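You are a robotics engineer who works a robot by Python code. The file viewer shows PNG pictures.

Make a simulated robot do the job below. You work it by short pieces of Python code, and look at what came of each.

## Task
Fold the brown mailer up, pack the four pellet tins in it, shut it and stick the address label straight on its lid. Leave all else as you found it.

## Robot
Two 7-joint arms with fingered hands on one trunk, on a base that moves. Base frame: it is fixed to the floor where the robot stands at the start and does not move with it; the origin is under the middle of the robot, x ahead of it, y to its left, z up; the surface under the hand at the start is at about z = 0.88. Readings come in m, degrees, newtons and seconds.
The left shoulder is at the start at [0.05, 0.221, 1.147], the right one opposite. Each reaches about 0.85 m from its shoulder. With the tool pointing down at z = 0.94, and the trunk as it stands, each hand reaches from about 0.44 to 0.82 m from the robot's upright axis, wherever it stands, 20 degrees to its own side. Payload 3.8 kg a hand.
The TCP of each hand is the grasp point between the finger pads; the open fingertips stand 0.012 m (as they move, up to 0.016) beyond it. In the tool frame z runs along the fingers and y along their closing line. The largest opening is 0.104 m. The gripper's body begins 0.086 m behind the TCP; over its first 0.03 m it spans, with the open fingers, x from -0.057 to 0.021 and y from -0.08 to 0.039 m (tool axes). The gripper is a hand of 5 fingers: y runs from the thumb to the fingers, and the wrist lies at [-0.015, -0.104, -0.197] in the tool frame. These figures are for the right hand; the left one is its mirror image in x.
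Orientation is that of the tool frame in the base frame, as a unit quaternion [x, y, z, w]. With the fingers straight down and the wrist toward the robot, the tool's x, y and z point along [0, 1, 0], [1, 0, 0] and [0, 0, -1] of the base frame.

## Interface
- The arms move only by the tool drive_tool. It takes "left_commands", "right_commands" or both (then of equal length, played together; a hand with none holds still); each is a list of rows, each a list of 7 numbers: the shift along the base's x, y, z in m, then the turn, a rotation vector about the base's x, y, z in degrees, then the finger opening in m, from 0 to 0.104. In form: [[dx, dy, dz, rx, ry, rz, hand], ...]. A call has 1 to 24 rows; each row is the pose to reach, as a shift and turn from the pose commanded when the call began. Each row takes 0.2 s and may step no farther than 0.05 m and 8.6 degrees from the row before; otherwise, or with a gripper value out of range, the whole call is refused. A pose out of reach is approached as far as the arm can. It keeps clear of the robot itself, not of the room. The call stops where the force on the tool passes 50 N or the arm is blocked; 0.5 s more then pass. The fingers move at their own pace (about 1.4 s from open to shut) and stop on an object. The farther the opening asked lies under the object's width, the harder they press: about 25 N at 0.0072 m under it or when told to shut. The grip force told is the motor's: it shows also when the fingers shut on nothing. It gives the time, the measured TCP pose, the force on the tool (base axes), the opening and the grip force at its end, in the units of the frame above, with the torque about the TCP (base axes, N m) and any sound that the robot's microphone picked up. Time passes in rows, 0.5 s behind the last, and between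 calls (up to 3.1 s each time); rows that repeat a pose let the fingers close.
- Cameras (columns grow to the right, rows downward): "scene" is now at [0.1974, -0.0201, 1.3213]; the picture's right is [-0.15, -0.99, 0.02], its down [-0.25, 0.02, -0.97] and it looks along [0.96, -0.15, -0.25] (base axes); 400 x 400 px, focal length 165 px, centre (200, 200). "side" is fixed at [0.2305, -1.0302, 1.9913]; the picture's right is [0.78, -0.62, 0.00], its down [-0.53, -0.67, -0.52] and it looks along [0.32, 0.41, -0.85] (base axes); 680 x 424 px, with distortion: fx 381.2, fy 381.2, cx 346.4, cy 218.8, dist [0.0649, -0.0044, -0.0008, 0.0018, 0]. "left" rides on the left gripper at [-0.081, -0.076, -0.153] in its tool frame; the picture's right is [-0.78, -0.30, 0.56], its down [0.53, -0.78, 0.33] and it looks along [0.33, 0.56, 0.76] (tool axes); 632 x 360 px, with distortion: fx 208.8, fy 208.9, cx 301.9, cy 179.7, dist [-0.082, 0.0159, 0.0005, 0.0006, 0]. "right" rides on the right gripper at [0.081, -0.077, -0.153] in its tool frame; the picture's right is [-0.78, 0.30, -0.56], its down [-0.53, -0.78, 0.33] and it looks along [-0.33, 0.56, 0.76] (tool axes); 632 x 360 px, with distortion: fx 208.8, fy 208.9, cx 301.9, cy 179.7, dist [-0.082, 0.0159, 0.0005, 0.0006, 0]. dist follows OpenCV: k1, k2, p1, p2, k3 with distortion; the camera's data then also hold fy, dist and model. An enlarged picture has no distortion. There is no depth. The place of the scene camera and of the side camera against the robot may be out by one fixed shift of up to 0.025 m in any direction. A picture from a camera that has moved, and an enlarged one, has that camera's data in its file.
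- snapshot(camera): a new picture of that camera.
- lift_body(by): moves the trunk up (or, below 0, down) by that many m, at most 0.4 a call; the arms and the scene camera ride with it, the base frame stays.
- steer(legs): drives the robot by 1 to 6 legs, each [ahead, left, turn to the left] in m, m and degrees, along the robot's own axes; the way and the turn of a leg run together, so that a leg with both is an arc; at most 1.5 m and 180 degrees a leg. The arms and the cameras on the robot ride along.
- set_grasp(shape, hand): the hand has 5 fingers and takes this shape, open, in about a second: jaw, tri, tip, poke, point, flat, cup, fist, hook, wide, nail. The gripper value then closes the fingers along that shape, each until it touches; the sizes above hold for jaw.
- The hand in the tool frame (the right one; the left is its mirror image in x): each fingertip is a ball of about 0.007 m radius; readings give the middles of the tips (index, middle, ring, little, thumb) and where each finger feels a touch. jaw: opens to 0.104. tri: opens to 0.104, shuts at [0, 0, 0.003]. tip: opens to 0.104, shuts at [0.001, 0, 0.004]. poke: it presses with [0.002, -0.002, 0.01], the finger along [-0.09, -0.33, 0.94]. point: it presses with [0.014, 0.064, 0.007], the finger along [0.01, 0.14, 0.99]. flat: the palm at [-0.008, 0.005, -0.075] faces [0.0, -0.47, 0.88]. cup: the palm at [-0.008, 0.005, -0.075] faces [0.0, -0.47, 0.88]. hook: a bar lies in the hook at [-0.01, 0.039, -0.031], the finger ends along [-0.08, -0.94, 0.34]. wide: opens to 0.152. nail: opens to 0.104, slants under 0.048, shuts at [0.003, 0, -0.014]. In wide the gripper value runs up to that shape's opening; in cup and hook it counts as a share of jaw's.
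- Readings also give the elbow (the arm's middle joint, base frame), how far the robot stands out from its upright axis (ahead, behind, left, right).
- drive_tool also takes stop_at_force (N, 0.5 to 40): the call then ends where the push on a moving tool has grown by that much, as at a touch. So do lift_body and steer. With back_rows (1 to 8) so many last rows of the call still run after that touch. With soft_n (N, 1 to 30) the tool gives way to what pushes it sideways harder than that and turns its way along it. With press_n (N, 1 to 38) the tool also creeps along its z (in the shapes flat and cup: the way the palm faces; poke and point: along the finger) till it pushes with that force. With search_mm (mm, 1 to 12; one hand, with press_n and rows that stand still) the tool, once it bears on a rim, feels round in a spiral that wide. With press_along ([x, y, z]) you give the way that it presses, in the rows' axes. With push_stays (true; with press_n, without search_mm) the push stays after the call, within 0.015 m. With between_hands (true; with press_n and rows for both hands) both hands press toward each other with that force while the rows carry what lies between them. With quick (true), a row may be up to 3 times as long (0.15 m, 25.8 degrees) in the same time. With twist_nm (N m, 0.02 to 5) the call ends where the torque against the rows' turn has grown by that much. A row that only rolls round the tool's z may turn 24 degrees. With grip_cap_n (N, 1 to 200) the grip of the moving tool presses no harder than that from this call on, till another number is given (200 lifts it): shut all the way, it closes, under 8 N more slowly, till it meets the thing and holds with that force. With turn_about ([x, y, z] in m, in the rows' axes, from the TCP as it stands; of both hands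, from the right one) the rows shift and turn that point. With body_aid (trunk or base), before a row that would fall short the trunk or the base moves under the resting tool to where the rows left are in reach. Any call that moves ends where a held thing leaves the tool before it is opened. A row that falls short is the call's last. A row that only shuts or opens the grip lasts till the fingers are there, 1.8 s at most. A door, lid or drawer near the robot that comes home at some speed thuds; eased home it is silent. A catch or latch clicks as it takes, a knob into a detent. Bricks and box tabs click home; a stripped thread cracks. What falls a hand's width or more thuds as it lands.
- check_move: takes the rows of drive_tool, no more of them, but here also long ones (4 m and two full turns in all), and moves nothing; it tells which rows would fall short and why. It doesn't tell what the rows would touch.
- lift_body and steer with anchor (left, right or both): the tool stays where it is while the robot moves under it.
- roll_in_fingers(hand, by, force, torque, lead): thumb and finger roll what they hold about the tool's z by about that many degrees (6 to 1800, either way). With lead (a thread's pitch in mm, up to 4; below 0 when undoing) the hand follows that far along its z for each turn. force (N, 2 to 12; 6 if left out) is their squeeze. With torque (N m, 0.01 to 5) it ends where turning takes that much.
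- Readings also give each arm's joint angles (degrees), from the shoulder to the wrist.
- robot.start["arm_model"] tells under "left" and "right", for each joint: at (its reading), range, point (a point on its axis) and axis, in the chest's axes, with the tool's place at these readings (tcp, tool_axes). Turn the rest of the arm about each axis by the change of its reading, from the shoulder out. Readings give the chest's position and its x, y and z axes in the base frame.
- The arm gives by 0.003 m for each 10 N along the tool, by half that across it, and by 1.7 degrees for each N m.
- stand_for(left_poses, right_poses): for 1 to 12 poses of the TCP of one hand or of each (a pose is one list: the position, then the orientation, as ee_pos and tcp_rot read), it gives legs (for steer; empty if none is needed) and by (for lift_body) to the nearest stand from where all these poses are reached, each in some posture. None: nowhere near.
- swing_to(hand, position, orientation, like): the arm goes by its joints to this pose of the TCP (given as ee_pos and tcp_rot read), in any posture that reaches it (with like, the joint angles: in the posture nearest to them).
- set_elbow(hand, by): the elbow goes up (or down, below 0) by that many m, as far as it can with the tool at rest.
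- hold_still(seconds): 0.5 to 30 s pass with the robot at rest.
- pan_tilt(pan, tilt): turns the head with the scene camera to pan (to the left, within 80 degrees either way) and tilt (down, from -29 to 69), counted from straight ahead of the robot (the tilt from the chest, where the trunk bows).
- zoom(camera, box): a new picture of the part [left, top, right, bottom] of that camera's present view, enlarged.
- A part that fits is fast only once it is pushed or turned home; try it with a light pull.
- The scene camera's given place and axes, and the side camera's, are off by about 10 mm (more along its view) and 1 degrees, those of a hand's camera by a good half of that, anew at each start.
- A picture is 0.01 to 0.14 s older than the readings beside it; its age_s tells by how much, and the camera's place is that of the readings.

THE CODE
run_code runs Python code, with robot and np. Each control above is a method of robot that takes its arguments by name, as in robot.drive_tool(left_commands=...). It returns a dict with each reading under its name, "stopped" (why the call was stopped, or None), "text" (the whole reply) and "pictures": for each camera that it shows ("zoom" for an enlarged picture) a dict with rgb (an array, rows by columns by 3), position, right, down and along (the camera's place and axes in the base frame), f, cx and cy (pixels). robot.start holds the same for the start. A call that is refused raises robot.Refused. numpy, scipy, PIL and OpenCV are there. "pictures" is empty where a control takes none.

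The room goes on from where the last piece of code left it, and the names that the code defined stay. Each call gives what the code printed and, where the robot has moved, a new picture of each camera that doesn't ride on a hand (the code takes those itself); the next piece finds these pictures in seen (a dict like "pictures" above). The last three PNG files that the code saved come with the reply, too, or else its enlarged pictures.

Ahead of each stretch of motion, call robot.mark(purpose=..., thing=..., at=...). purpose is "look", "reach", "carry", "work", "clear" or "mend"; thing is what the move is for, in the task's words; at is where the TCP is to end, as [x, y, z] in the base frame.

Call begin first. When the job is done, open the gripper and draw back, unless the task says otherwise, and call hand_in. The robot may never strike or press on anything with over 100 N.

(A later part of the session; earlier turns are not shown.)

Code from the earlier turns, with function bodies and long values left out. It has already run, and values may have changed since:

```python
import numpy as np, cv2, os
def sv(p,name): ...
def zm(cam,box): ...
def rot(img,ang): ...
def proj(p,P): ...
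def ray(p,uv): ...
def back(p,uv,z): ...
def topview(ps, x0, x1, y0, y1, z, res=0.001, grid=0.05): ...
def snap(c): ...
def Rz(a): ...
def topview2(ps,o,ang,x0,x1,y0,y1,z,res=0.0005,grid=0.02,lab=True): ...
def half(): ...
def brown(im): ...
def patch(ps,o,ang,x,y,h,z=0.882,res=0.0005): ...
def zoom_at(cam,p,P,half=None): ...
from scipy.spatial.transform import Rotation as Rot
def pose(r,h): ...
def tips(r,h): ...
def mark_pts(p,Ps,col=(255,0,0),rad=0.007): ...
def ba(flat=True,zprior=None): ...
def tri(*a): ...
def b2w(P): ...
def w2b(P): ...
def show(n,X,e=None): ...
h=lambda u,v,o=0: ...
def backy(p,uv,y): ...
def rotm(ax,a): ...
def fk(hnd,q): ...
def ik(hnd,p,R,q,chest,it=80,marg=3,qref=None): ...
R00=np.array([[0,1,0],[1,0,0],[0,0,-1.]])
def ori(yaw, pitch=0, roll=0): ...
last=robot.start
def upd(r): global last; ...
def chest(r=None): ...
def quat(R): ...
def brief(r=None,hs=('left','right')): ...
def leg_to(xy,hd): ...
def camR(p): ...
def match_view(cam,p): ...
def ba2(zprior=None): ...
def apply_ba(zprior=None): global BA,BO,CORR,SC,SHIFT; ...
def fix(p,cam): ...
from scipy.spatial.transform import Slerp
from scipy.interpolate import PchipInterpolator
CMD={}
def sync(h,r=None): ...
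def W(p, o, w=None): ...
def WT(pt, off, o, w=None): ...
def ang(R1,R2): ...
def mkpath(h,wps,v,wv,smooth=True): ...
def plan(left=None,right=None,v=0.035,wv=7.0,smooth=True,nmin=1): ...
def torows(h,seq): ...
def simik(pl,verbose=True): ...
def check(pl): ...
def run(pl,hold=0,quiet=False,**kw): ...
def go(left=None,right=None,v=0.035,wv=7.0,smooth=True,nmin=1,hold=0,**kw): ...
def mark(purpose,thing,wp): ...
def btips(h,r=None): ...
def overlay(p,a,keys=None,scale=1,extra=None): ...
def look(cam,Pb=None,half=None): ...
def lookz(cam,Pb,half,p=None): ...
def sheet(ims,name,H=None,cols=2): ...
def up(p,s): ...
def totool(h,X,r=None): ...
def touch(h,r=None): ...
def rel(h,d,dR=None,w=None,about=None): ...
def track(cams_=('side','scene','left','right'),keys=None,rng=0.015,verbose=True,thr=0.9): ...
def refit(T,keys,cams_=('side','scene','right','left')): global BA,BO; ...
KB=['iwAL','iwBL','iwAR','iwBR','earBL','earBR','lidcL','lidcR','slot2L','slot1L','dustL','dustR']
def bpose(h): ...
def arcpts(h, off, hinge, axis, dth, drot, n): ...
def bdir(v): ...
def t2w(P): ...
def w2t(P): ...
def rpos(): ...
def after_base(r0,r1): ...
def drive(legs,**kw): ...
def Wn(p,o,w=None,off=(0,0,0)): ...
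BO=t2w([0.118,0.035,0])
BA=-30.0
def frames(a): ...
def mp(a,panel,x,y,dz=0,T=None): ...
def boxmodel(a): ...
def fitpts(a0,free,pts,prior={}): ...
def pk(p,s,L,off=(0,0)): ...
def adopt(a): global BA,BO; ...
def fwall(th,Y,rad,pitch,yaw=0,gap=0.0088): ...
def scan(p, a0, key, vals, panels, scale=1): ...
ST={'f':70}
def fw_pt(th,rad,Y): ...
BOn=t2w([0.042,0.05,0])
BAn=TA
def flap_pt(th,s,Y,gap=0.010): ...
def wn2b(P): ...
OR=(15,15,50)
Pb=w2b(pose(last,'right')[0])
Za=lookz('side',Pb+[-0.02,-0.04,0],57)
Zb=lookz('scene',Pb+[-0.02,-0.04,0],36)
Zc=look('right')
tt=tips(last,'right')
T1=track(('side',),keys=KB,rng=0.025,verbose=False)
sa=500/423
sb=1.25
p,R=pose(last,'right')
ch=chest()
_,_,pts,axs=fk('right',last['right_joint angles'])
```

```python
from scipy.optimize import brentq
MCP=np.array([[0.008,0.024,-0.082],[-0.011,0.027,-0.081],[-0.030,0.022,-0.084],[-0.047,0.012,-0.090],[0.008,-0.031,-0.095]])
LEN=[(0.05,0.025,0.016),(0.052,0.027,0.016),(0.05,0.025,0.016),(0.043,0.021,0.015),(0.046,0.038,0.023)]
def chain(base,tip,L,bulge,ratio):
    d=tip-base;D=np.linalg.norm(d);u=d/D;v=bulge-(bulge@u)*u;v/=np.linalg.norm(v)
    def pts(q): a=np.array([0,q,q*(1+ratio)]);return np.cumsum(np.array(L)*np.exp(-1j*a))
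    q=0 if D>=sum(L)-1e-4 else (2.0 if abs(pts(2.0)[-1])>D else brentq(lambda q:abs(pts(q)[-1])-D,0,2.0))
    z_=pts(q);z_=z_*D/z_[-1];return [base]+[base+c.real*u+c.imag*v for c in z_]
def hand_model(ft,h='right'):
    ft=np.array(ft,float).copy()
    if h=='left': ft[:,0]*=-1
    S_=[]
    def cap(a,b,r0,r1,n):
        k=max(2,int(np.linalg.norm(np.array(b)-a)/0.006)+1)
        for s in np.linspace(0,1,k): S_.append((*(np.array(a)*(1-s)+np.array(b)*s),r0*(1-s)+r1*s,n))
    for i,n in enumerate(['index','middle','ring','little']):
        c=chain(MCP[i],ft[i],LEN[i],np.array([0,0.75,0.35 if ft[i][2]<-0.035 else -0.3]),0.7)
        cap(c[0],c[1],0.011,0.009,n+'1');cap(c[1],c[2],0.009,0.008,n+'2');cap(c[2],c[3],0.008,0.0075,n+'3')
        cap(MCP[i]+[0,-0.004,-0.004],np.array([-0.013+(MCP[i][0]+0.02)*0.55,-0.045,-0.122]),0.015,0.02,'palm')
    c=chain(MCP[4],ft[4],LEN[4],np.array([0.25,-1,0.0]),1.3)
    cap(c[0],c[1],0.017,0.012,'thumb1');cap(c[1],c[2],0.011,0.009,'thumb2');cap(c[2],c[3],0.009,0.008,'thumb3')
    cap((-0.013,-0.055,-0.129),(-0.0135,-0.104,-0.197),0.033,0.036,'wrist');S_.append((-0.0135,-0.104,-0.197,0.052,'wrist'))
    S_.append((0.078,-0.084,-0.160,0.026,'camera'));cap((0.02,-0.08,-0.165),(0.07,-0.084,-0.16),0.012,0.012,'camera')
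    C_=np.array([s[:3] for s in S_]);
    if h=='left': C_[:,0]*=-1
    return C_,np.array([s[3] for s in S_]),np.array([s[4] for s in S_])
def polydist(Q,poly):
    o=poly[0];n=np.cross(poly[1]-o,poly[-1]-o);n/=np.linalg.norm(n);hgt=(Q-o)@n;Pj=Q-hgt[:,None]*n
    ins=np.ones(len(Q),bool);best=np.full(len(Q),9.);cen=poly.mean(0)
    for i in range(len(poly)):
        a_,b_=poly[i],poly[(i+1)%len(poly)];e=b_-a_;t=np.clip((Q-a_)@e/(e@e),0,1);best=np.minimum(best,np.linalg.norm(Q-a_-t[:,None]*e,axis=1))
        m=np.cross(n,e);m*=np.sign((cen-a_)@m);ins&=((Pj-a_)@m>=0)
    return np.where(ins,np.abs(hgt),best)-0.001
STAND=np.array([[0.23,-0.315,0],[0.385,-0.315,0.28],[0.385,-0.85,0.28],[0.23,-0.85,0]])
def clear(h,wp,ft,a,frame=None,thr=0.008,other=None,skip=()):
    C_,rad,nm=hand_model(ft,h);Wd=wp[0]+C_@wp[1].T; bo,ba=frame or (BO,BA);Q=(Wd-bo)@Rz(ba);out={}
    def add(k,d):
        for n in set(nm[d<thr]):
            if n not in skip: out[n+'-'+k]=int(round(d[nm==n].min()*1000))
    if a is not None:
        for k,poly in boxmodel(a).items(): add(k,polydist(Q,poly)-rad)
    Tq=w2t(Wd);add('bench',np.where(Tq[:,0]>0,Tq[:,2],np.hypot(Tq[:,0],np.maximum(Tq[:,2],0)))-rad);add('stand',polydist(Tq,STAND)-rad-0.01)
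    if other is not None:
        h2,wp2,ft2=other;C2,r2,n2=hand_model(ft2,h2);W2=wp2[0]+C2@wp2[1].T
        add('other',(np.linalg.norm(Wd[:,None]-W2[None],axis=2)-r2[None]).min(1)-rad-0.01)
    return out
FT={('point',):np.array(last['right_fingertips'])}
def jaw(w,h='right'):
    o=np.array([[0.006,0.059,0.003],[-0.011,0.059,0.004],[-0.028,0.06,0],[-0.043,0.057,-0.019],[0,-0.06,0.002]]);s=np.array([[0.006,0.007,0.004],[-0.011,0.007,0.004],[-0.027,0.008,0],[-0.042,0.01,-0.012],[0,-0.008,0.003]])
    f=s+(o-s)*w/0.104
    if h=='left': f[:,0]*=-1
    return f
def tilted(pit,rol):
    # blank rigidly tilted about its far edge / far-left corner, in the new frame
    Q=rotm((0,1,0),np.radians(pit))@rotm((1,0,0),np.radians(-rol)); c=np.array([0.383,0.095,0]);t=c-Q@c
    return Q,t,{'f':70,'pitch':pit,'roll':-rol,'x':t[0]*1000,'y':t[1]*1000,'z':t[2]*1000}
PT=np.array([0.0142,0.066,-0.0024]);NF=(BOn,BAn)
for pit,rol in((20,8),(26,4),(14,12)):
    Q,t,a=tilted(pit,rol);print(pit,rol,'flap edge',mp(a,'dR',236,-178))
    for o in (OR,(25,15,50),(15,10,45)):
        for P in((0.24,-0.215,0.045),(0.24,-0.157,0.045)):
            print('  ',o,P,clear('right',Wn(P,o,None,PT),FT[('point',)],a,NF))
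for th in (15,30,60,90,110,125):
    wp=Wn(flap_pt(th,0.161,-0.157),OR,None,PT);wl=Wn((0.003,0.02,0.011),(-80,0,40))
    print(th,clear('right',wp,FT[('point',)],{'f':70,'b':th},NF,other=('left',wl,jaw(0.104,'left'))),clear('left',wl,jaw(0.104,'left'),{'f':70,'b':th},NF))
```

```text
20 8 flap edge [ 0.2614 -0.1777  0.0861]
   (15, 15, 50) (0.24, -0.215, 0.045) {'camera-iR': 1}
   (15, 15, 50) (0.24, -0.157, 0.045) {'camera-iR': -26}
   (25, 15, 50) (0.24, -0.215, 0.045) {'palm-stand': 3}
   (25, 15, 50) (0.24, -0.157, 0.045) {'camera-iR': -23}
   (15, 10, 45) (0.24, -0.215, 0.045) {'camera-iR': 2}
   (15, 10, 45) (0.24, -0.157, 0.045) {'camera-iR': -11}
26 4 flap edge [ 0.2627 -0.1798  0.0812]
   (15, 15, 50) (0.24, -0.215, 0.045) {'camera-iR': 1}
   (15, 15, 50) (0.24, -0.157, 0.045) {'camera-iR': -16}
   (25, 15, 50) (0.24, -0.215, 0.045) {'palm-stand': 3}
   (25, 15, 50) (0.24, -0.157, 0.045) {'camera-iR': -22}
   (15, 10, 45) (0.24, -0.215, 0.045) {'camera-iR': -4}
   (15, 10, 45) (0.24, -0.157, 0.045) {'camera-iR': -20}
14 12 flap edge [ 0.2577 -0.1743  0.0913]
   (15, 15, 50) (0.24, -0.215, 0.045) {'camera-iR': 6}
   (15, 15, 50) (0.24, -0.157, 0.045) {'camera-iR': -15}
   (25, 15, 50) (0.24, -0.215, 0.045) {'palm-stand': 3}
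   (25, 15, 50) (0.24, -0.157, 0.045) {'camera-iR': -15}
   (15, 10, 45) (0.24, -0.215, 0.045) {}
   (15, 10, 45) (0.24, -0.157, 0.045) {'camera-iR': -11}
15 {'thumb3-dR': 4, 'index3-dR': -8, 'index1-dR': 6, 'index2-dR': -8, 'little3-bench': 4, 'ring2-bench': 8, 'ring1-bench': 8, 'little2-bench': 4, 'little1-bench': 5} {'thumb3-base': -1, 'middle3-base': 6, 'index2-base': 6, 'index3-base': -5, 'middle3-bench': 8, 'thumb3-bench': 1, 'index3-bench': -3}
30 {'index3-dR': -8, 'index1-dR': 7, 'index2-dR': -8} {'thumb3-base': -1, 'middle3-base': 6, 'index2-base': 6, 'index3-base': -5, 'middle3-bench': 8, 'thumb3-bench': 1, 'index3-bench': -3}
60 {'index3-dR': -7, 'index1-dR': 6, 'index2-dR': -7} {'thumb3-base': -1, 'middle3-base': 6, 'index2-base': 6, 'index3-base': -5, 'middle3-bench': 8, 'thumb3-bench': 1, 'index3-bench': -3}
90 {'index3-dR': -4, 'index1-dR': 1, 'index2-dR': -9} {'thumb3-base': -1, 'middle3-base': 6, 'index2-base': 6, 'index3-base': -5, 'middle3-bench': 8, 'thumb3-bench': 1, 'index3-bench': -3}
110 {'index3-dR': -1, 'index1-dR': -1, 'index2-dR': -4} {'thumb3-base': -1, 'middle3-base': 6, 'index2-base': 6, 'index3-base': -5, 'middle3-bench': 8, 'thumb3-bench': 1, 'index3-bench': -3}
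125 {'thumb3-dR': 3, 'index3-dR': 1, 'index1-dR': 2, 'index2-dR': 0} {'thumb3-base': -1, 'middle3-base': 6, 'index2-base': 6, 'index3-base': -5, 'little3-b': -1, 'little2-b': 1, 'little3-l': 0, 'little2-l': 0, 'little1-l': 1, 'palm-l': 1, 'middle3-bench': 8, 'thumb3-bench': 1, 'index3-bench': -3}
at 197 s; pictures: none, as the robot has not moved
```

```python
def tilted(pit,rol,sag=4):
    Q=rotm((0,1,0),np.radians(pit))@rotm((1,0,0),np.radians(-rol))
    a={'f':70,'pitch':pit,'roll':-rol,'b':sag,'l':sag,'t':sag*0.6,'oR':-2,'oL':-2}
    c=np.array([0.383,0.095,0]);t=c-mp(a,'t',378,94);a.update(x=t[0]*1000,y=t[1]*1000,z=t[2]*1000+1);return Q,t,a
res=[]
for pit,rol in((16,10),(18,8),(20,8),(20,10),(24,6),(24,8),(14,12),(28,4)):
    Q,t,a=tilted(pit,rol)
    for o in [(y,p_,r_) for y in (5,15,25) for p_ in (-10,0,10,20) for r_ in (35,45,55)]:
        for X in (0.24,0.26):
            C_,rad,nm=hand_model(FT[('point',)]);zt=0.005-(((C_-PT)@ori(*o).T)[:,2]-rad).min()
            ed=mp(a,'dR',X*1000/SC,-178)
            c=clear('right',Wn((ed[0],ed[1]+0.022,zt),o,None,PT),FT[('point',)],a,NF,thr=0.05);c={k:v for k,v in c.items() if 'bench' not in k}
            res.append((min(c.values()),pit,rol,o,X,round(zt,3),np.round(ed,3),min(c,key=c.get)))
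res.sort(key=lambda x:-x[0])
for x in res[:40]:
    p,R,_=Wn((x[6][0],x[6][1]+0.022,x[5]),x[3],None,PT);q,e,_=ik('right',p,R,last['right_joint angles'],chest(),marg=1,it=150);print(x,round(e,3),round(q[3]))
```

```text
(22, 20, 10, (5, -10, 45), 0.24, np.float64(0.012), array([ 0.259, -0.181,  0.073]), 'wrist-iR') 0.038 23
(21, 20, 10, (5, -10, 55), 0.24, np.float64(0.025), array([ 0.259, -0.181,  0.073]), 'index1-dR') 0.043 16
(21, 20, 10, (15, -10, 45), 0.24, np.float64(0.012), array([ 0.259, -0.181,  0.073]), 'wrist-stand') 0.059 12
(21, 20, 10, (15, 0, 45), 0.24, np.float64(0.018), array([ 0.259, -0.181,  0.073]), 'index1-dR') 0.037 19
(21, 24, 8, (15, 0, 45), 0.24, np.float64(0.018), array([ 0.26 , -0.181,  0.073]), 'index1-dR') 0.037 19
(20, 24, 8, (5, -10, 55), 0.24, np.float64(0.025), array([ 0.26 , -0.181,  0.073]), 'index1-dR') 0.044 16
(19, 20, 10, (5, -10, 45), 0.26, np.float64(0.012), array([ 0.278, -0.18 ,  0.069]), 'index1-dR') 0.049 19
(19, 24, 8, (5, -10, 45), 0.24, np.float64(0.012), array([ 0.26 , -0.181,  0.073]), 'wrist-iR') 0.038 23
(19, 24, 8, (15, -10, 45), 0.24, np.float64(0.012), array([ 0.26 , -0.181,  0.073]), 'wrist-stand') 0.059 12
(19, 14, 12, (5, -10, 45), 0.24, np.float64(0.012), array([ 0.254, -0.18 ,  0.069]), 'index1-dR') 0.035 25
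(19, 14, 12, (15, -10, 45), 0.24, np.float64(0.012), array([ 0.254, -0.18 ,  0.069]), 'index1-dR') 0.055 13
(18, 20, 10, (15, 0, 45), 0.26, np.float64(0.018), array([ 0.278, -0.18 ,  0.069]), 'index1-dR') 0.048 16
(18, 20, 10, (15, 0, 55), 0.24, np.float64(0.029), array([ 0.259, -0.181,  0.073]), 'index1-dR') 0.044 13
(18, 24, 8, (5, -10, 45), 0.26, np.float64(0.012), array([ 0.279, -0.181,  0.067]), 'index1-dR') 0.05 19
(18, 24, 8, (15, 0, 55), 0.24, np.float64(0.029), array([ 0.26 , -0.181,  0.073]), 'index1-dR') 0.045 13
(18, 14, 12, (15, 0, 45), 0.24, np.float64(0.018), array([ 0.254, -0.18 ,  0.069]), 'index1-dR') 0.034 21
(18, 14, 12, (25, 0, 45), 0.24, np.float64(0.018), array([ 0.254, -0.18 ,  0.069]), 'index1-dR') 0.059 23
(17, 20, 10, (5, -10, 55), 0.26, np.float64(0.025), array([ 0.278, -0.18 ,  0.069]), 'thumb2-dR') 0.055 13
(17, 20, 10, (25, 0, 35), 0.24, np.float64(0.012), array([ 0.259, -0.181,  0.073]), 'index1-dR') 0.049 17
(17, 20, 10, (25, 0, 45), 0.24, np.float64(0.018), array([ 0.259, -0.181,  0.073]), 'wrist-stand') 0.06 14
(17, 24, 8, (15, 0, 45), 0.26, np.float64(0.018), array([ 0.279, -0.181,  0.067]), 'index1-dR') 0.049 15
(17, 24, 8, (25, 0, 35), 0.24, np.float64(0.012), array([ 0.26 , -0.181,  0.073]), 'index1-dR') 0.049 16
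(16, 16, 10, (5, -10, 45), 0.24, np.float64(0.012), array([ 0.254, -0.181,  0.064]), 'index1-dR') 0.035 25
(16, 16, 10, (15, -10, 45), 0.24, np.float64(0.012), array([ 0.254, -0.181,  0.064]), 'index1-dR') 0.055 13
(16, 20, 8, (5, -10, 45), 0.24, np.float64(0.012), array([ 0.255, -0.181,  0.064]), 'index1-dR') 0.036 24
(16, 20, 10, (25, 10, 35), 0.26, np.float64(0.016), array([ 0.278, -0.18 ,  0.069]), 'index1-dR') 0.044 20
(16, 24, 6, (5, -10, 45), 0.24, np.float64(0.012), array([ 0.256, -0.182,  0.064]), 'index1-dR') 0.036 24
(16, 24, 8, (25, 0, 45), 0.24, np.float64(0.018), array([ 0.26 , -0.181,  0.073]), 'wrist-stand') 0.064 26
(16, 14, 12, (5, -10, 45), 0.26, np.float64(0.012), array([ 0.274, -0.179,  0.067]), 'thumb2-dR') 0.047 20
(16, 14, 12, (5, -10, 55), 0.24, np.float64(0.025), array([ 0.254, -0.18 ,  0.069]), 'thumb3-dR') 0.04 18
(16, 14, 12, (15, 0, 45), 0.26, np.float64(0.018), array([ 0.274, -0.179,  0.067]), 'index1-dR') 0.046 17
(16, 28, 4, (5, -10, 45), 0.24, np.float64(0.012), array([ 0.256, -0.182,  0.064]), 'index1-dR') 0.036 24
(15, 20, 8, (15, -10, 45), 0.24, np.float64(0.012), array([ 0.255, -0.181,  0.064]), 'index1-dR') 0.056 13
(15, 20, 10, (25, 10, 45), 0.26, np.float64(0.024), array([ 0.278, -0.18 ,  0.069]), 'index1-dR') 0.052 13
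(15, 20, 10, (25, 10, 55), 0.24, np.float64(0.035), array([ 0.259, -0.181,  0.073]), 'index2-dR') 0.056 34
(15, 24, 6, (15, -10, 45), 0.24, np.float64(0.012), array([ 0.256, -0.182,  0.064]), 'index1-dR') 0.057 12
(15, 24, 8, (5, -10, 55), 0.26, np.float64(0.025), array([ 0.279, -0.181,  0.067]), 'index1-dR') 0.056 13
(15, 14, 12, (25, 10, 35), 0.24, np.float64(0.016), array([ 0.254, -0.18 ,  0.069]), 'index1-dR') 0.029 24
(15, 14, 12, (25, 10, 45), 0.24, np.float64(0.024), array([ 0.254, -0.18 ,  0.069]), 'index1-dR') 0.037 17
(15, 28, 4, (15, -10, 45), 0.24, np.float64(0.012), array([ 0.256, -0.182,  0.064]), 'index1-dR') 0.057 12
at 197 s; pictures: none, as the robot has not moved
```

```python
mark('reach','lid flap of the mailer',Wn((0.25,-0.16,0.02),(10,-5,45),None,PT))
r=drive([[0.042,0,0]],anchor='both');brief();print(r['robot x, y, heading'])
def M4(p,R): M=np.eye(4);M[:3,:3]=R;M[:3,3]=p;return M
def BM(fr=None): bo,ba=fr or (BO,BA); return M4(bo,Rz(ba))
GL=np.linalg.inv(BM()@frames(ST)['f'])@M4(*CMD['left'][:2])
def Lat(a,fr): M=BM(fr)@frames(a)['f']@GL; return [M[:3,3],M[:3,:3],0.0]
def mixf(s): return (BO*(1-s)+BOn*s,BA*(1-s)+BAn*s)
def tl(pit,rol,sag,f):
    a=tilted(pit,rol,sag)[2];a['f']=f;return a
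states=[(tl(2,0,1,70),mixf(0.25)),(tl(4,0.5,2,69),mixf(0.6)),(tl(8,2,3,68),mixf(0.9)),(tl(14,5.5,4,66),mixf(1)),(tl(20,9,4,63),mixf(1))]
Rw=[Wn(P,o,None,PT) for P,o in [((0.21,-0.25,0.07),OR),((0.22,-0.245,0.065),(14,10,49)),((0.235,-0.235,0.05),(12,4,47)),((0.248,-0.225,0.032),(10,-2,45)),((0.252,-0.22,0.019),(10,-5,45))]]
for (a,fr),wr in zip(states,Rw): print(clear('right',wr,FT[('point',)],a,fr,thr=0.015),np.round(wn2b(Lat(a,fr)[0]),3))
print(clear('right',Wn((0.252,-0.158,0.019),(10,-5,45),None,PT),FT[('point',)],*states[-1],thr=0.02))
pl=plan(left=[Lat(*s) for s in states],right=Rw,v=0.014,wv=3.5);simik(pl);check(pl)
```

```text
t 199.1 stopped: None
left box [-101.    29.4   56.7] F(box) [0.2 0.1 0.5] w 0.0001 gf 14.9 jaw q [55.0, 45.5, -74.8, 118.0, 11.9, -57.0, 63.8]
right box [ 107.4 -235.6   46.4] F(box) [-0.5 -1.   0.4] w 0.096 gf 0.1 point q [33.8, 38.5, -17.0, 63.8, 101.1, -51.3, -13.2]
  > left_touch: [[-0.0075, -0.0002, 0.0043], [0.0092, -0.0005, 0.0028], [0.0266, -0.001, 0.0013], -, [0.0002, -0.0044, 0.0018]]
[-0.0729, -0.2383, -14.0]
{} [-0.022  0.041  0.064]
{} [-0.057  0.036  0.071]
{'little1-stand': 5, 'palm-stand': 3} [-0.083  0.032  0.095]
{'little1-stand': 4, 'palm-stand': -3} [-0.083  0.031  0.138]
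{'little3-bench': 13, 'ring2-bench': 11, 'ring1-bench': 11, 'little2-bench': 9, 'little1-bench': 9, 'index3-bench': 12, 'little1-stand': 11, 'palm-stand': -4} [-0.068  0.032  0.19 ]
{'index1-dR': 15, 'index2-dR': 17, 'little3-bench': 13, 'ring2-bench': 11, 'ring1-bench': 11, 'little2-bench': 9, 'middle1-bench': 15, 'ring3-bench': 19, 'little1-bench': 9, 'middle2-bench': 15, 'index3-bench': 12}
left 14 rows; worst 0.0 q end [ 61.  37. -57. 131.  35. -97.  73.] elbow [-0.45  0.27  0.24] wrist [-0.3   0.    0.37]
right 14 rows; worst 0.013 q end [ 65.  23. -32.  17.  94. -63. -26.] elbow [-0.2  -0.39  0.25] wrist [ 0.12 -0.38  0.15]
right hand would fall short: row 13, 14 (row 13: the arm is stretched; short by 0.006 m and 1.0 degrees; the last pose is in reach with the trunk moved by -0.15 m; with body_aid the robot looks for a place from which the rows are in reach)
left fingertips at the last pose, as now bent (base frame): [[0.352, -0.316, 1.067], [0.357, -0.3, 1.066], [0.36, -0.283, 1.066], [0.365, -0.267, 1.076], [0.341, -0.307, 1.066]]
right fingertips at the last pose, as now bent (base frame): [[0.576, -0.644, 0.898], [0.505, -0.696, 0.925], [0.501, -0.71, 0.92], [0.499, -0.722, 0.913], [0.546, -0.658, 0.921]]
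at 199 s; pictures: scene, side
```

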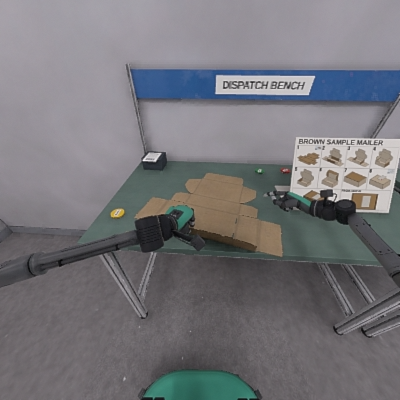

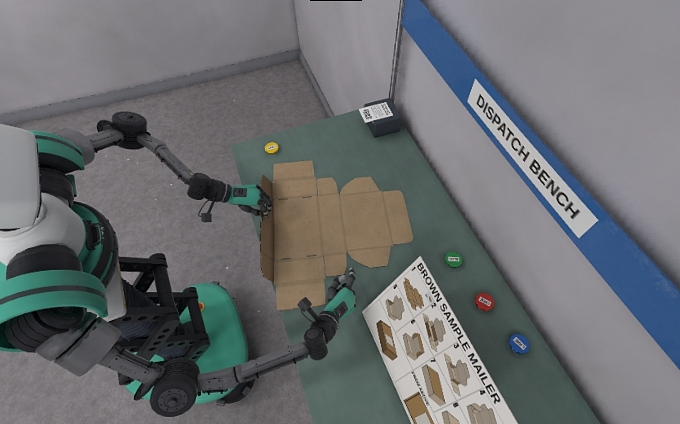

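```python
BOn=t2w([0.042,0.065,0]);NF=(BOn,BAn)
def tl(pit,rol,sag,f):
    a=tilted(pit,rol,sag)[2];a['f']=f;a['x']+=(-0.079-mp(a,'base',-78,0)[0])*1000;return a
states=[(tl(2,0,1,70),mixf(0.25)),(tl(4,0.5,2,69),mixf(0.6)),(tl(8,2,3,68),mixf(0.9)),(tl(14,5.5,4,66),mixf(1)),(tl(20,9,4,63),mixf(1))]
print(mp(states[-1][0],'dR',232,-178))
Rw=[Wn(P,o,None,PT) for P,o in [((0.205,-0.262,0.07),OR),((0.205,-0.255,0.066),(14,10,49)),((0.21,-0.24,0.052),(12,4,47)),((0.217,-0.222,0.034),(10,-2,45)),((0.222,-0.205,0.02),(10,-5,45))]]
for (a,fr),wr in zip(states,Rw): print(clear('right',wr,FT[('point',)],a,fr,thr=0.015),np.round(wn2b(Lat(a,fr)[0]),3))
print(clear('right',Wn((0.222,-0.158,0.02),(10,-5,45),None,PT),FT[('point',)],*states[-1],thr=0.02))
pl=plan(left=[Lat(*s) for s in states],right=Rw,v=0.012,wv=3.0);e=simik(pl);check(pl)
```

```text
[ 0.2307 -0.1811  0.0697]
{} [-0.022  0.03   0.064]
{} [-0.057  0.03   0.071]
{} [-0.085  0.03   0.095]
{} [-0.092  0.031  0.138]
{'little3-bench': 14, 'ring2-bench': 12, 'ring1-bench': 12, 'little2-bench': 10, 'little1-bench': 10, 'index3-bench': 13} [-0.09   0.032  0.19 ]
{'thumb2-ebR': 19, 'thumb1-ebR': 17, 'index1-dR': 16, 'index2-dR': 17, 'wrist-iR': 17, 'little3-bench': 14, 'ring2-bench': 12, 'ring1-bench': 12, 'little2-bench': 10, 'middle1-bench': 16, 'ring3-bench': 20, 'little1-bench': 10, 'middle2-bench': 16, 'index3-bench': 13}
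left 17 rows; worst 0.0 q end [ 61.  42. -57. 137.  37. -97.  75.] elbow [-0.46  0.28  0.24] wrist [-0.32  0.01  0.37]
right 17 rows; worst 0.0002 q end [ 55.  27. -30.  38.  92. -62. -15.] elbow [-0.22 -0.41  0.21] wrist [ 0.1  -0.36  0.15]
every row is in reach
left fingertips at the last pose, as now bent (base frame): [[0.336, -0.295, 1.067], [0.34, -0.279, 1.066], [0.344, -0.262, 1.066], [0.349, -0.246, 1.076], [0.325, -0.286, 1.066]]
right fingertips at the last pose, as now bent (base frame): [[0.557, -0.606, 0.899], [0.485, -0.658, 0.926], [0.481, -0.672, 0.921], [0.48, -0.684, 0.914], [0.526, -0.62, 0.922]]
at 199 s; pictures: scene, side
```

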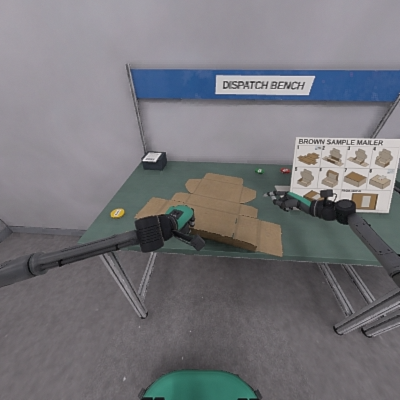

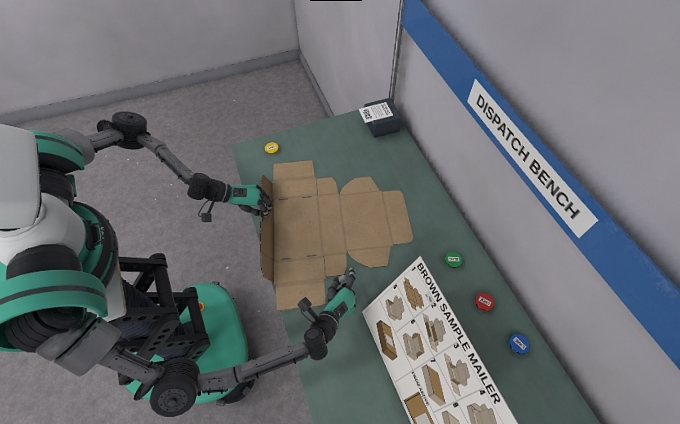

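```python
def plan2(left,right,v=0.03,wv=6.0):
    P_={};T=[0]
    for h,wps in(('left',left),('right',right)):
        pts=[list(CMD[h])]
        for p,R,w in wps: pts.append([p,R,pts[-1][2] if w is None else w])
        P_[h]=pts
    for i in range(len(left)):
        T.append(T[-1]+max(max(np.linalg.norm(P_[h][i+1][0]-P_[h][i][0])/v,ang(P_[h][i][1],P_[h][i+1][1])/wv,abs(P_[h][i+1][2]-P_[h][i][2])/0.015,0.05) for h in P_))
    T=np.array(T);n=int(np.ceil(T[-1]))
    while True:
        ts=np.minimum((np.arange(n)+1)/n*T[-1],T[-1]);out={}
        for h,pts in P_.items():
            pp=PchipInterpolator(T,np.array([x[0] for x in pts]))(ts);RR=Slerp(T,Rot.from_matrix([x[1] for x in pts]))(ts).as_matrix();ww=np.interp(ts,T,[x[2] for x in pts])
            out[h]=[(pp[i],RR[i],float(ww[i])) for i in range(n)]
        if all(np.linalg.norm(b[0]-a[0])<0.048 and ang(a[1],b[1])<8.4 for h in out for a,b in zip([CMD[h]]+out[h],out[h])): return out
        n+=1
pl=plan2([Lat(*s) for s in states],Rw,v=0.012,wv=3.0)
mark('carry','brown mailer',Lat(*states[-1]))
r=run(pl,hold=1);print(touch('left'),touch('right'))
BO=BOn.copy();BA=BAn;ST=states[-1][0]
Pa=look('side',(0.12,0,0.05),120);Pb_=look('scene',(0.12,-0.05,0.05),75);Pc=look('right');Pd=look('left')
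sheet([overlay(p,ST) for p in (Pa,Pb_,Pc,Pd)],'a.png',H=500)
```

```text
t 203.7 stopped: None
left box [-191.5    8.1  190. ] F(box) [ 0.   0.4 -1.2] w 0.0001 gf 15.0 jaw q [60.3, 41.6, -56.4, 137.3, 36.9, -97.4, 75.2]
right box [ 116.4 -181.8   13.6] F(box) [0.1 0.2 0.1] w 0.096 gf 0.0 point q [54.4, 27.4, -29.7, 38.4, 90.9, -62.2, -14.0]
  > left_touch: [[-0.0052, 0.001, 0.0039], [0.0106, -0.0011, 0.0024], [0.0256, -0.0031, -0.0013], -, [-0.0002, -0.0032, 0.0031]]
  > left joints allow a turn about the tool's z of: [250.0, -90.0]
  > right joints allow a turn about the tool's z of: [70.0, -10.0]
[[-188.5, 3.0, 187.1], [-195.1, 17.6, 186.0], [-201.6, 31.7, 187.1], None, [-194.0, 6.7, 186.7]] None
at 204 s; pictures: scene, side, a.png
```

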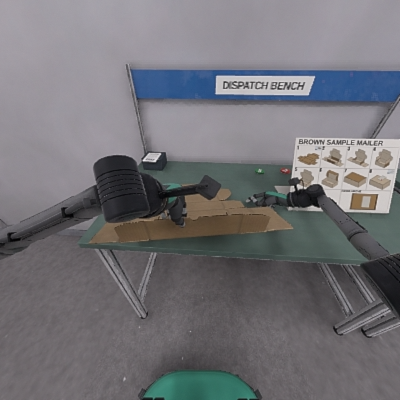

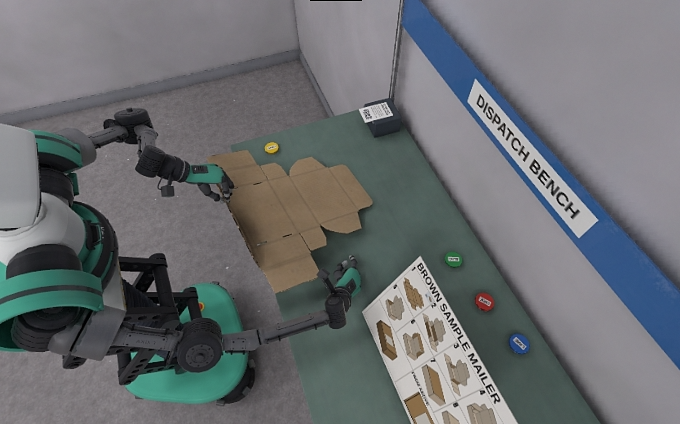

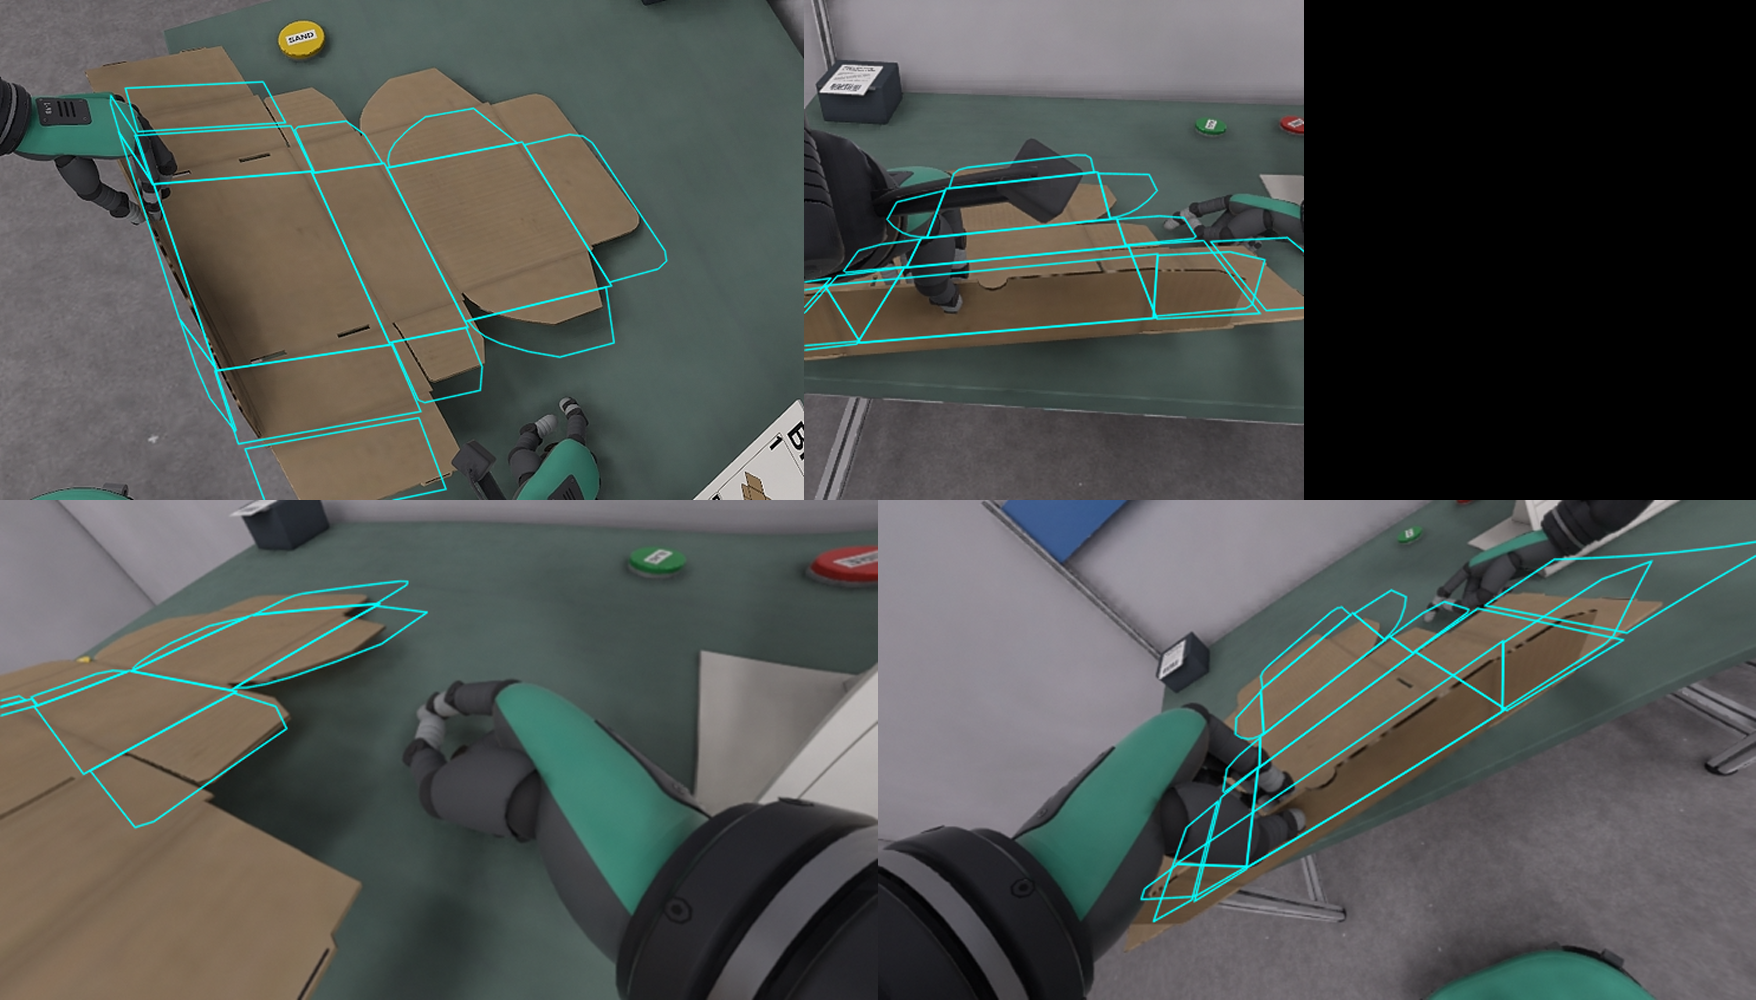

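```python
pts=pk(Pa,500/423,[(240,160,'base',25,115),(270,155,'base',57,115),(338,336,'base',25,-115),(369,328,'base',57,-115),(251,362,'base',-57,-115),(285,353,'base',-25,-115),(600,309,'dR',278,-178),(554,323,'dR',222,-178),(594,246,'l',308,-111),(436,69,'dL',278,178),(222,47,'iL',72.5,279.5),(484,364,'ebR',137.5,-192)])
pts+=pk(Pc,500/360,[(384,626,'dR',278,-178),(290,714,'ebR',137.5,-192),(362,883,'iR',72.5,-279.5),(213,796,'oR',79.5,-198.5)],(0,500))
pts+=pk(Pb_,1.25,[(1117,200,'dR',278,-178)],(804,0))
a=fitpts(ST,['x','y','z','yaw','pitch','roll','b','l','oR','oL'],pts,prior={'b':5,'l':5,'oR':5,'oL':5});ST=a
print([np.round(mp(a,'dR',x,-178),3) for x in (222,250,278)],mp(a,'base',-78,0),mp(a,'t',378,94),mp(a,'t',378,-94),mp(a,'dL',278,178))
sheet([overlay(p,ST) for p in (Pa,Pb_,Pc,Pd)],'a.png',H=500)
```

```text
{'x': -8.4, 'y': 12.1, 'z': 101.8, 'yaw': 8.6, 'pitch': 17.8, 'roll': -0.8, 'b': 4.1, 'l': -1.3, 'oR': 0.2, 'oL': -0.5} err [ 1.5  0.4  0.7  0.9  0.6  1.2  3.3  1.6  3.7  1.3  0.1  1.   2.3  1.4  1.5  1.5 26.2]
[array([ 0.234, -0.133,  0.045]), array([ 0.261, -0.129,  0.038]), array([ 0.288, -0.125,  0.03 ])] [-0.0825  0.0009  0.1269] [0.3434 0.1622 0.0036] [ 0.3729 -0.0261  0.0061] [0.2327 0.2315 0.0257]
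at 204 s; pictures: a.png
```

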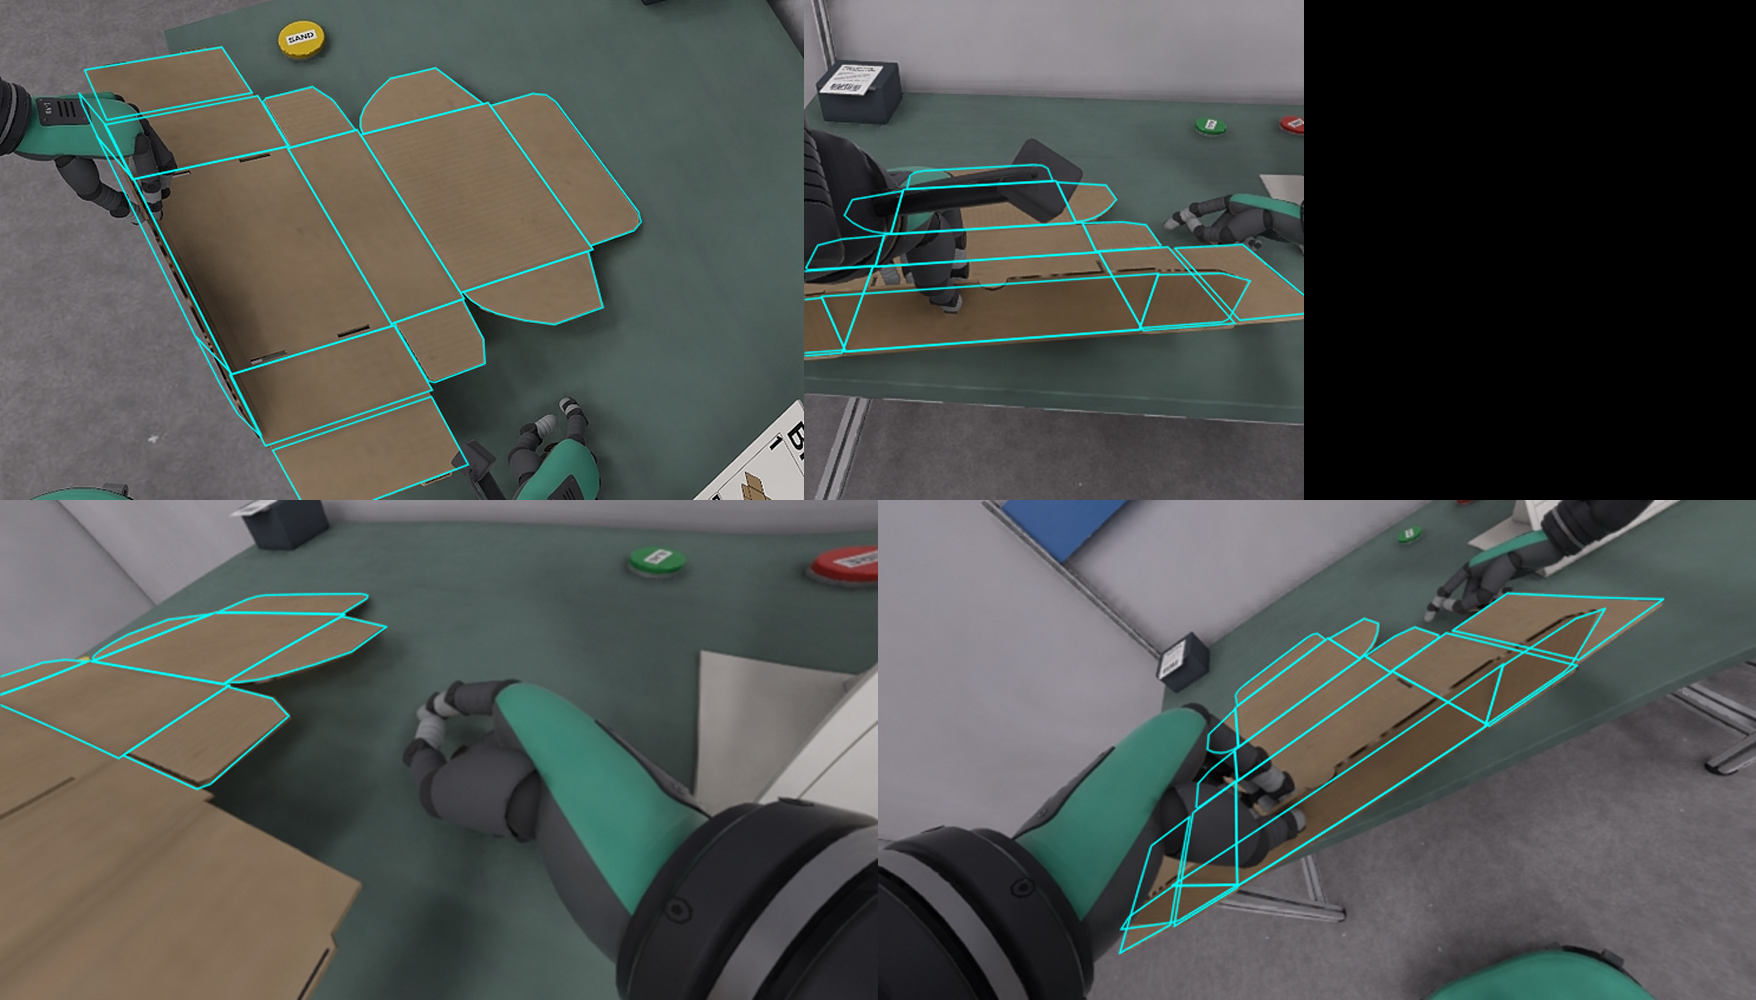

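```python
def toori(R):
    e=Rot.from_matrix(R@R00.T).as_euler('ZXY',degrees=True);return np.round([e[0],-e[2],e[1]],1)
p,R=bpose('left');print(p,toori(R))
wp=W(p+np.array([0.012,0.0,0.042]),(-8,4,-5),0.0)
mark('carry','brown mailer',wp)
pl=plan(left=[wp],v=0.012,wv=2.5);simik(pl)
r=run(pl,hold=1);print(r['left_touch'])
a=dict(ST);a.update(yaw=0,pitch=23.5,y=0,z=135,x=0,f=72,roll=0)
Pa=look('side',(0.12,0,0.05),120);Pb_=look('scene',(0.12,-0.05,0.05),75);Pc=look('right');Pd=look('left')
sheet([Pa,Pb_,Pc,Pd],'a.png',H=500)
```

```text
[-0.0896  0.0319  0.1895] [ 1.3  6.8 -8.5]
left 5 rows; worst 0.0 q end [ 67.  39. -52. 131.  50. -97.  62.] elbow [-0.27  0.36  0.26] wrist [-0.19  0.08  0.42]
t 205.1 stopped: None
left box [-79.7  32.1 231.7] F(box) [ 0.1 -0.8  0.6] w 0.0001 gf 15.1 jaw q [66.8, 39.2, -51.4, 131.2, 49.7, -97.8, 62.1]
  > left_touch: [[-0.0064, 0.0012, 0.0044], [0.0091, -0.002, 0.0017], [0.0269, -0.0045, -0.0013], -, [0.0005, -0.0029, 0.0039]]
  > left joints allow a turn about the tool's z of: [230.0, -110.0]
[[-0.0064, 0.0012, 0.0044], [0.0091, -0.002, 0.0017], [0.0269, -0.0045, -0.0013], None, [0.0005, -0.0029, 0.0039]]
at 205 s; pictures: scene, side, a.png
```

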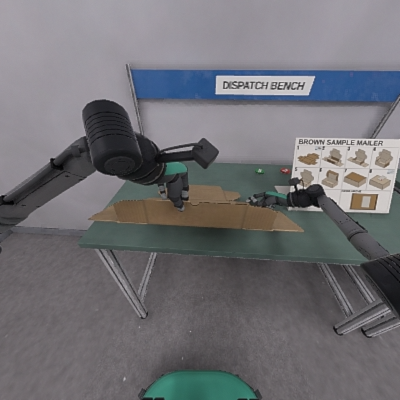

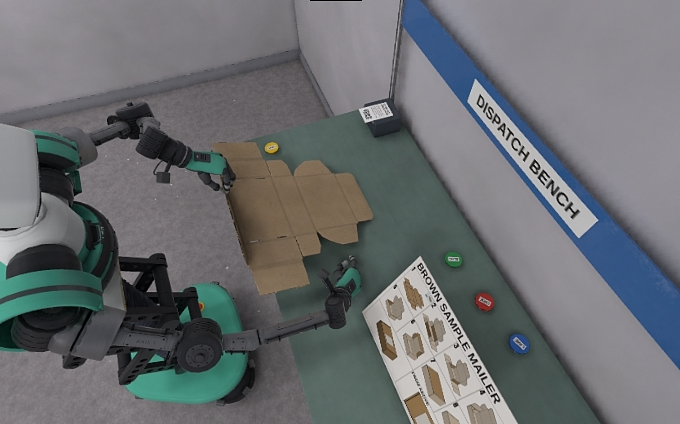

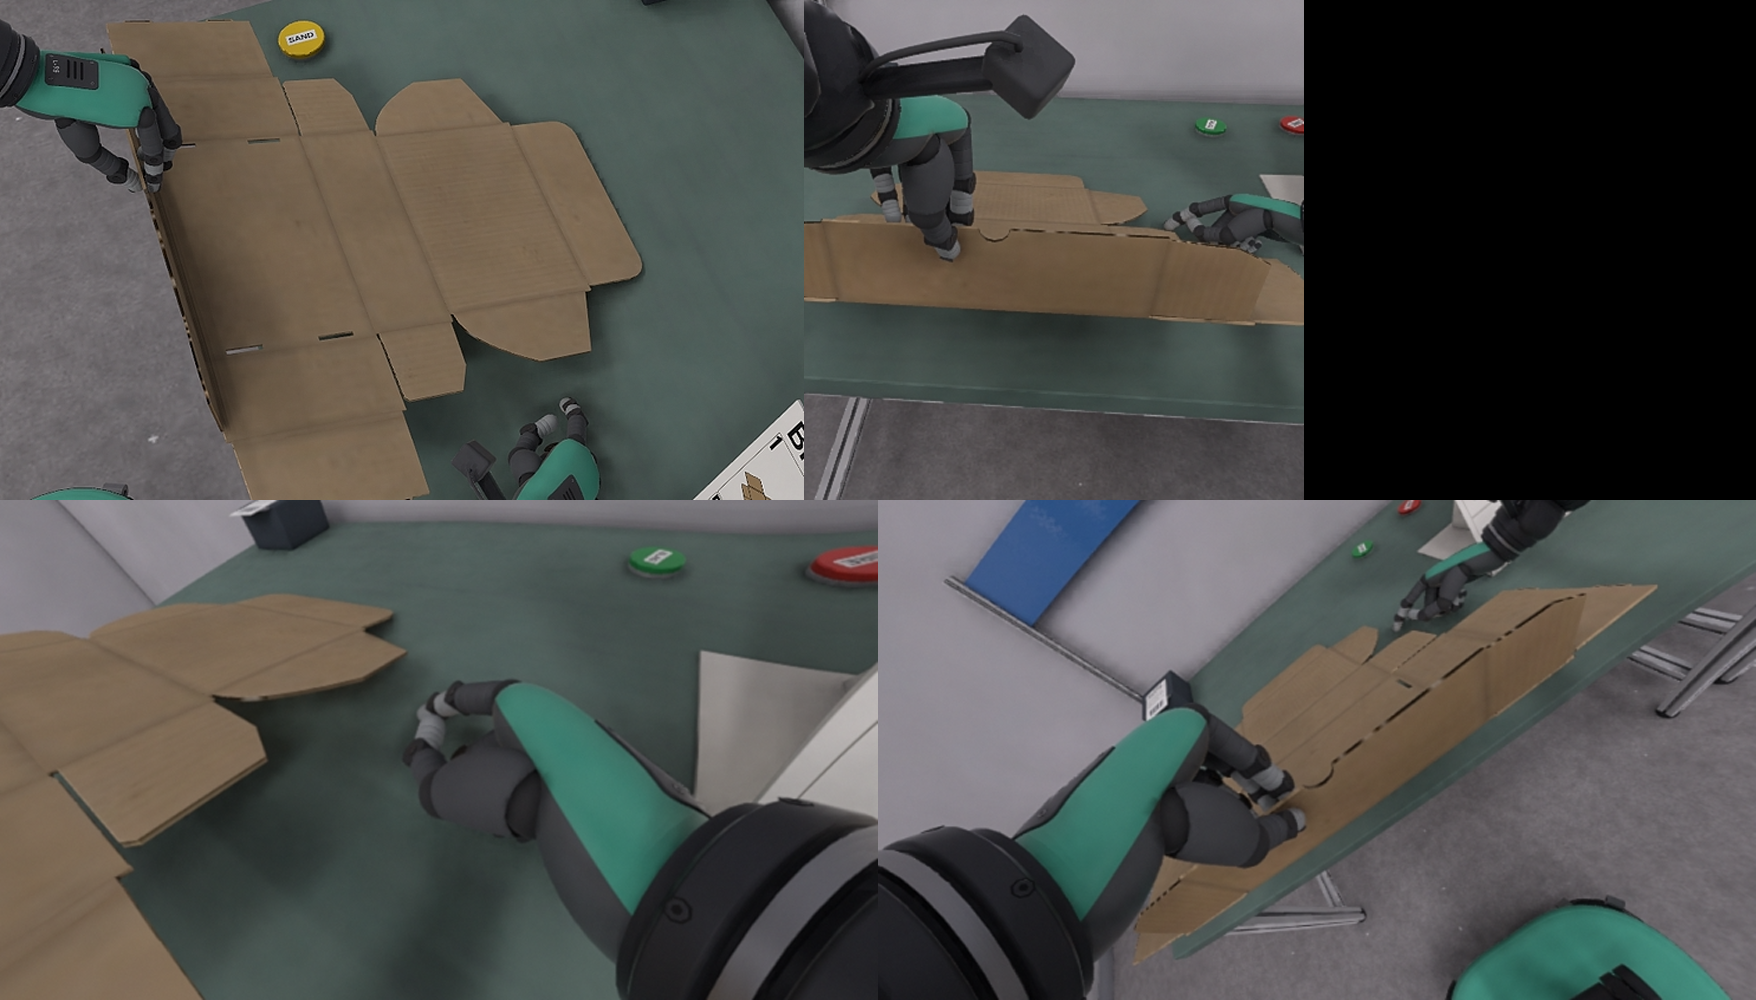

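```python
pts=pk(Pa,500/423,[(248,142,'base',25,115),(280,140,'base',57,115),(319,338,'base',25,-115),(353,334,'base',57,-115),(226,351,'base',-57,-115),(262,347,'base',-25,-115),(591,351,'dR',278,-178),(541,360,'dR',222,-178),(589,290,'l',308,-111),(462,79,'dL',278,178),(251,21,'iL',72.5,279.5),(107,22,'iL',-72.5,279.5),(464,390,'ebR',137.5,-192),(428,493,'iR',72.5,-279.5)])
pts+=pk(Pc,500/360,[(405,652,'dR',278,-178),(267,759,'ebR',137.5,-192),(132,871,'oR',79.5,-198.5)],(0,500))
pts+=pk(Pb_,1.25,[(1254,322,'oR',-79.5,-198.5),(1169,232,'f',-154.5,-118.5)],(804,0))
a=fitpts(a,['x','y','z','yaw','pitch','roll','b','l','oR','oL','f'],pts,prior={'b':5,'l':5,'oR':5,'oL':5});ST=a
print([np.round(mp(a,'dR',x,-178),3) for x in (222,250,278)],mp(a,'base',-78,0),mp(a,'t',378,94),mp(a,'t',378,-94))
ed=mp(a,'dR',228,-178)
for o in ((10,-5,45),(10,0,50),(10,-10,50)):
  C_,rad,nm=hand_model(FT[('point',)]);zt=0.006-(((C_-PT)@ori(*o).T)[:,2]-rad).min()
  for d in (0.015,0.022,0.028):
    wp=WT((ed[0]-0.003,ed[1]+d,zt),PT,o);print(o,d,round(zt,3),clear('right',wp,FT[('point',)],a,thr=0.012),round(ik('right',wp[0],wp[1],last['right_joint angles'],chest(),marg=1)[1],3))
sheet([overlay(p,ST) for p in (Pa,Pb_,Pc,Pd)],'a.png',H=500)
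```

```text
{'x': -8.9, 'y': 5.2, 'z': 135.1, 'yaw': 1.7, 'pitch': 23.0, 'roll': 1.4, 'b': 4.2, 'l': -1.4, 'oR': -0.9, 'oL': -0.0, 'f': 70.8} err [0.1 0.2 0.6 0.7 0.9 1.6 0.4 1.2 1.6 0.5 1.2 0.5 0.5 0.8 2.1 1.1 0.6 0.2 1.3]
[array([ 0.206, -0.169,  0.053]), array([ 0.232, -0.168,  0.043]), array([ 0.259, -0.167,  0.033])] [-0.0813  0.003   0.1669] [0.3494 0.1109 0.0073] [ 0.3534 -0.0796  0.003 ]
(10, -5, 45) 0.015 0.016 {'index1-dR': 10, 'index2-dR': 9, 'little3-bench': 10, 'ring2-bench': 7, 'ring1-bench': 7, 'little2-bench': 6, 'middle1-bench': 12, 'little1-bench': 6, 'middle2-bench': 12, 'index3-bench': 8} 0.0
(10, -5, 45) 0.022 0.016 {'thumb1-ebR': 11, 'index1-dR': 4, 'index2-dR': 4, 'little3-bench': 10, 'ring2-bench': 7, 'ring1-bench': 7, 'little2-bench': 6, 'middle1-bench': 12, 'little1-bench': 6, 'middle2-bench': 12, 'index3-bench': 8} 0.0
(10, -5, 45) 0.028 0.016 {'thumb2-ebR': 10, 'thumb1-ebR': 8, 'index1-dR': 1, 'index2-dR': 2, 'little3-bench': 10, 'ring2-bench': 7, 'ring1-bench': 7, 'little2-bench': 6, 'middle1-bench': 12, 'little1-bench': 6, 'middle2-bench': 12, 'index3-bench': 8} 0.0
(10, 0, 50) 0.015 0.025 {'index3-dR': 9, 'index1-dR': 10, 'index2-dR': 5, 'wrist-iR': 10, 'little3-bench': 9, 'ring2-bench': 9, 'ring1-bench': 9, 'little2-bench': 6, 'little1-bench': 6} 0.0
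(10, 0, 50) 0.022 0.025 {'thumb2-ebR': 10, 'thumb1-ebR': 9, 'index3-dR': 9, 'index1-dR': 4, 'index2-dR': 2, 'wrist-iR': 5, 'little3-bench': 9, 'ring2-bench': 9, 'ring1-bench': 9, 'little2-bench': 6, 'little1-bench': 6} 0.0
(10, 0, 50) 0.028 0.025 {'thumb2-ebR': 8, 'thumb1-ebR': 6, 'thumb3-dR': 10, 'index3-dR': 9, 'index1-dR': -1, 'index2-dR': -1, 'wrist-iR': 2, 'little3-bench': 9, 'ring2-bench': 9, 'ring1-bench': 9, 'little2-bench': 6, 'little1-bench': 6} 0.0
(10, -10, 50) 0.015 0.02 {'index1-dR': 10, 'index2-dR': 7, 'little3-bench': 11, 'ring2-bench': 9, 'ring1-bench': 9, 'little2-bench': 6, 'little1-bench': 6} 0.0
(10, -10, 50) 0.022 0.02 {'thumb3-dR': 12, 'index1-dR': 4, 'index2-dR': 3, 'little3-bench': 11, 'ring2-bench': 9, 'ring1-bench': 9, 'little2-bench': 6, 'little1-bench': 6} 0.0
(10, -10, 50) 0.028 0.02 {'thumb3-dR': 9, 'index1-dR': 0, 'index2-dR': 0, 'little3-bench': 11, 'ring2-bench': 9, 'ring1-bench': 9, 'little2-bench': 6, 'little1-bench': 6} 0.0
at 205 s; pictures: a.png
```

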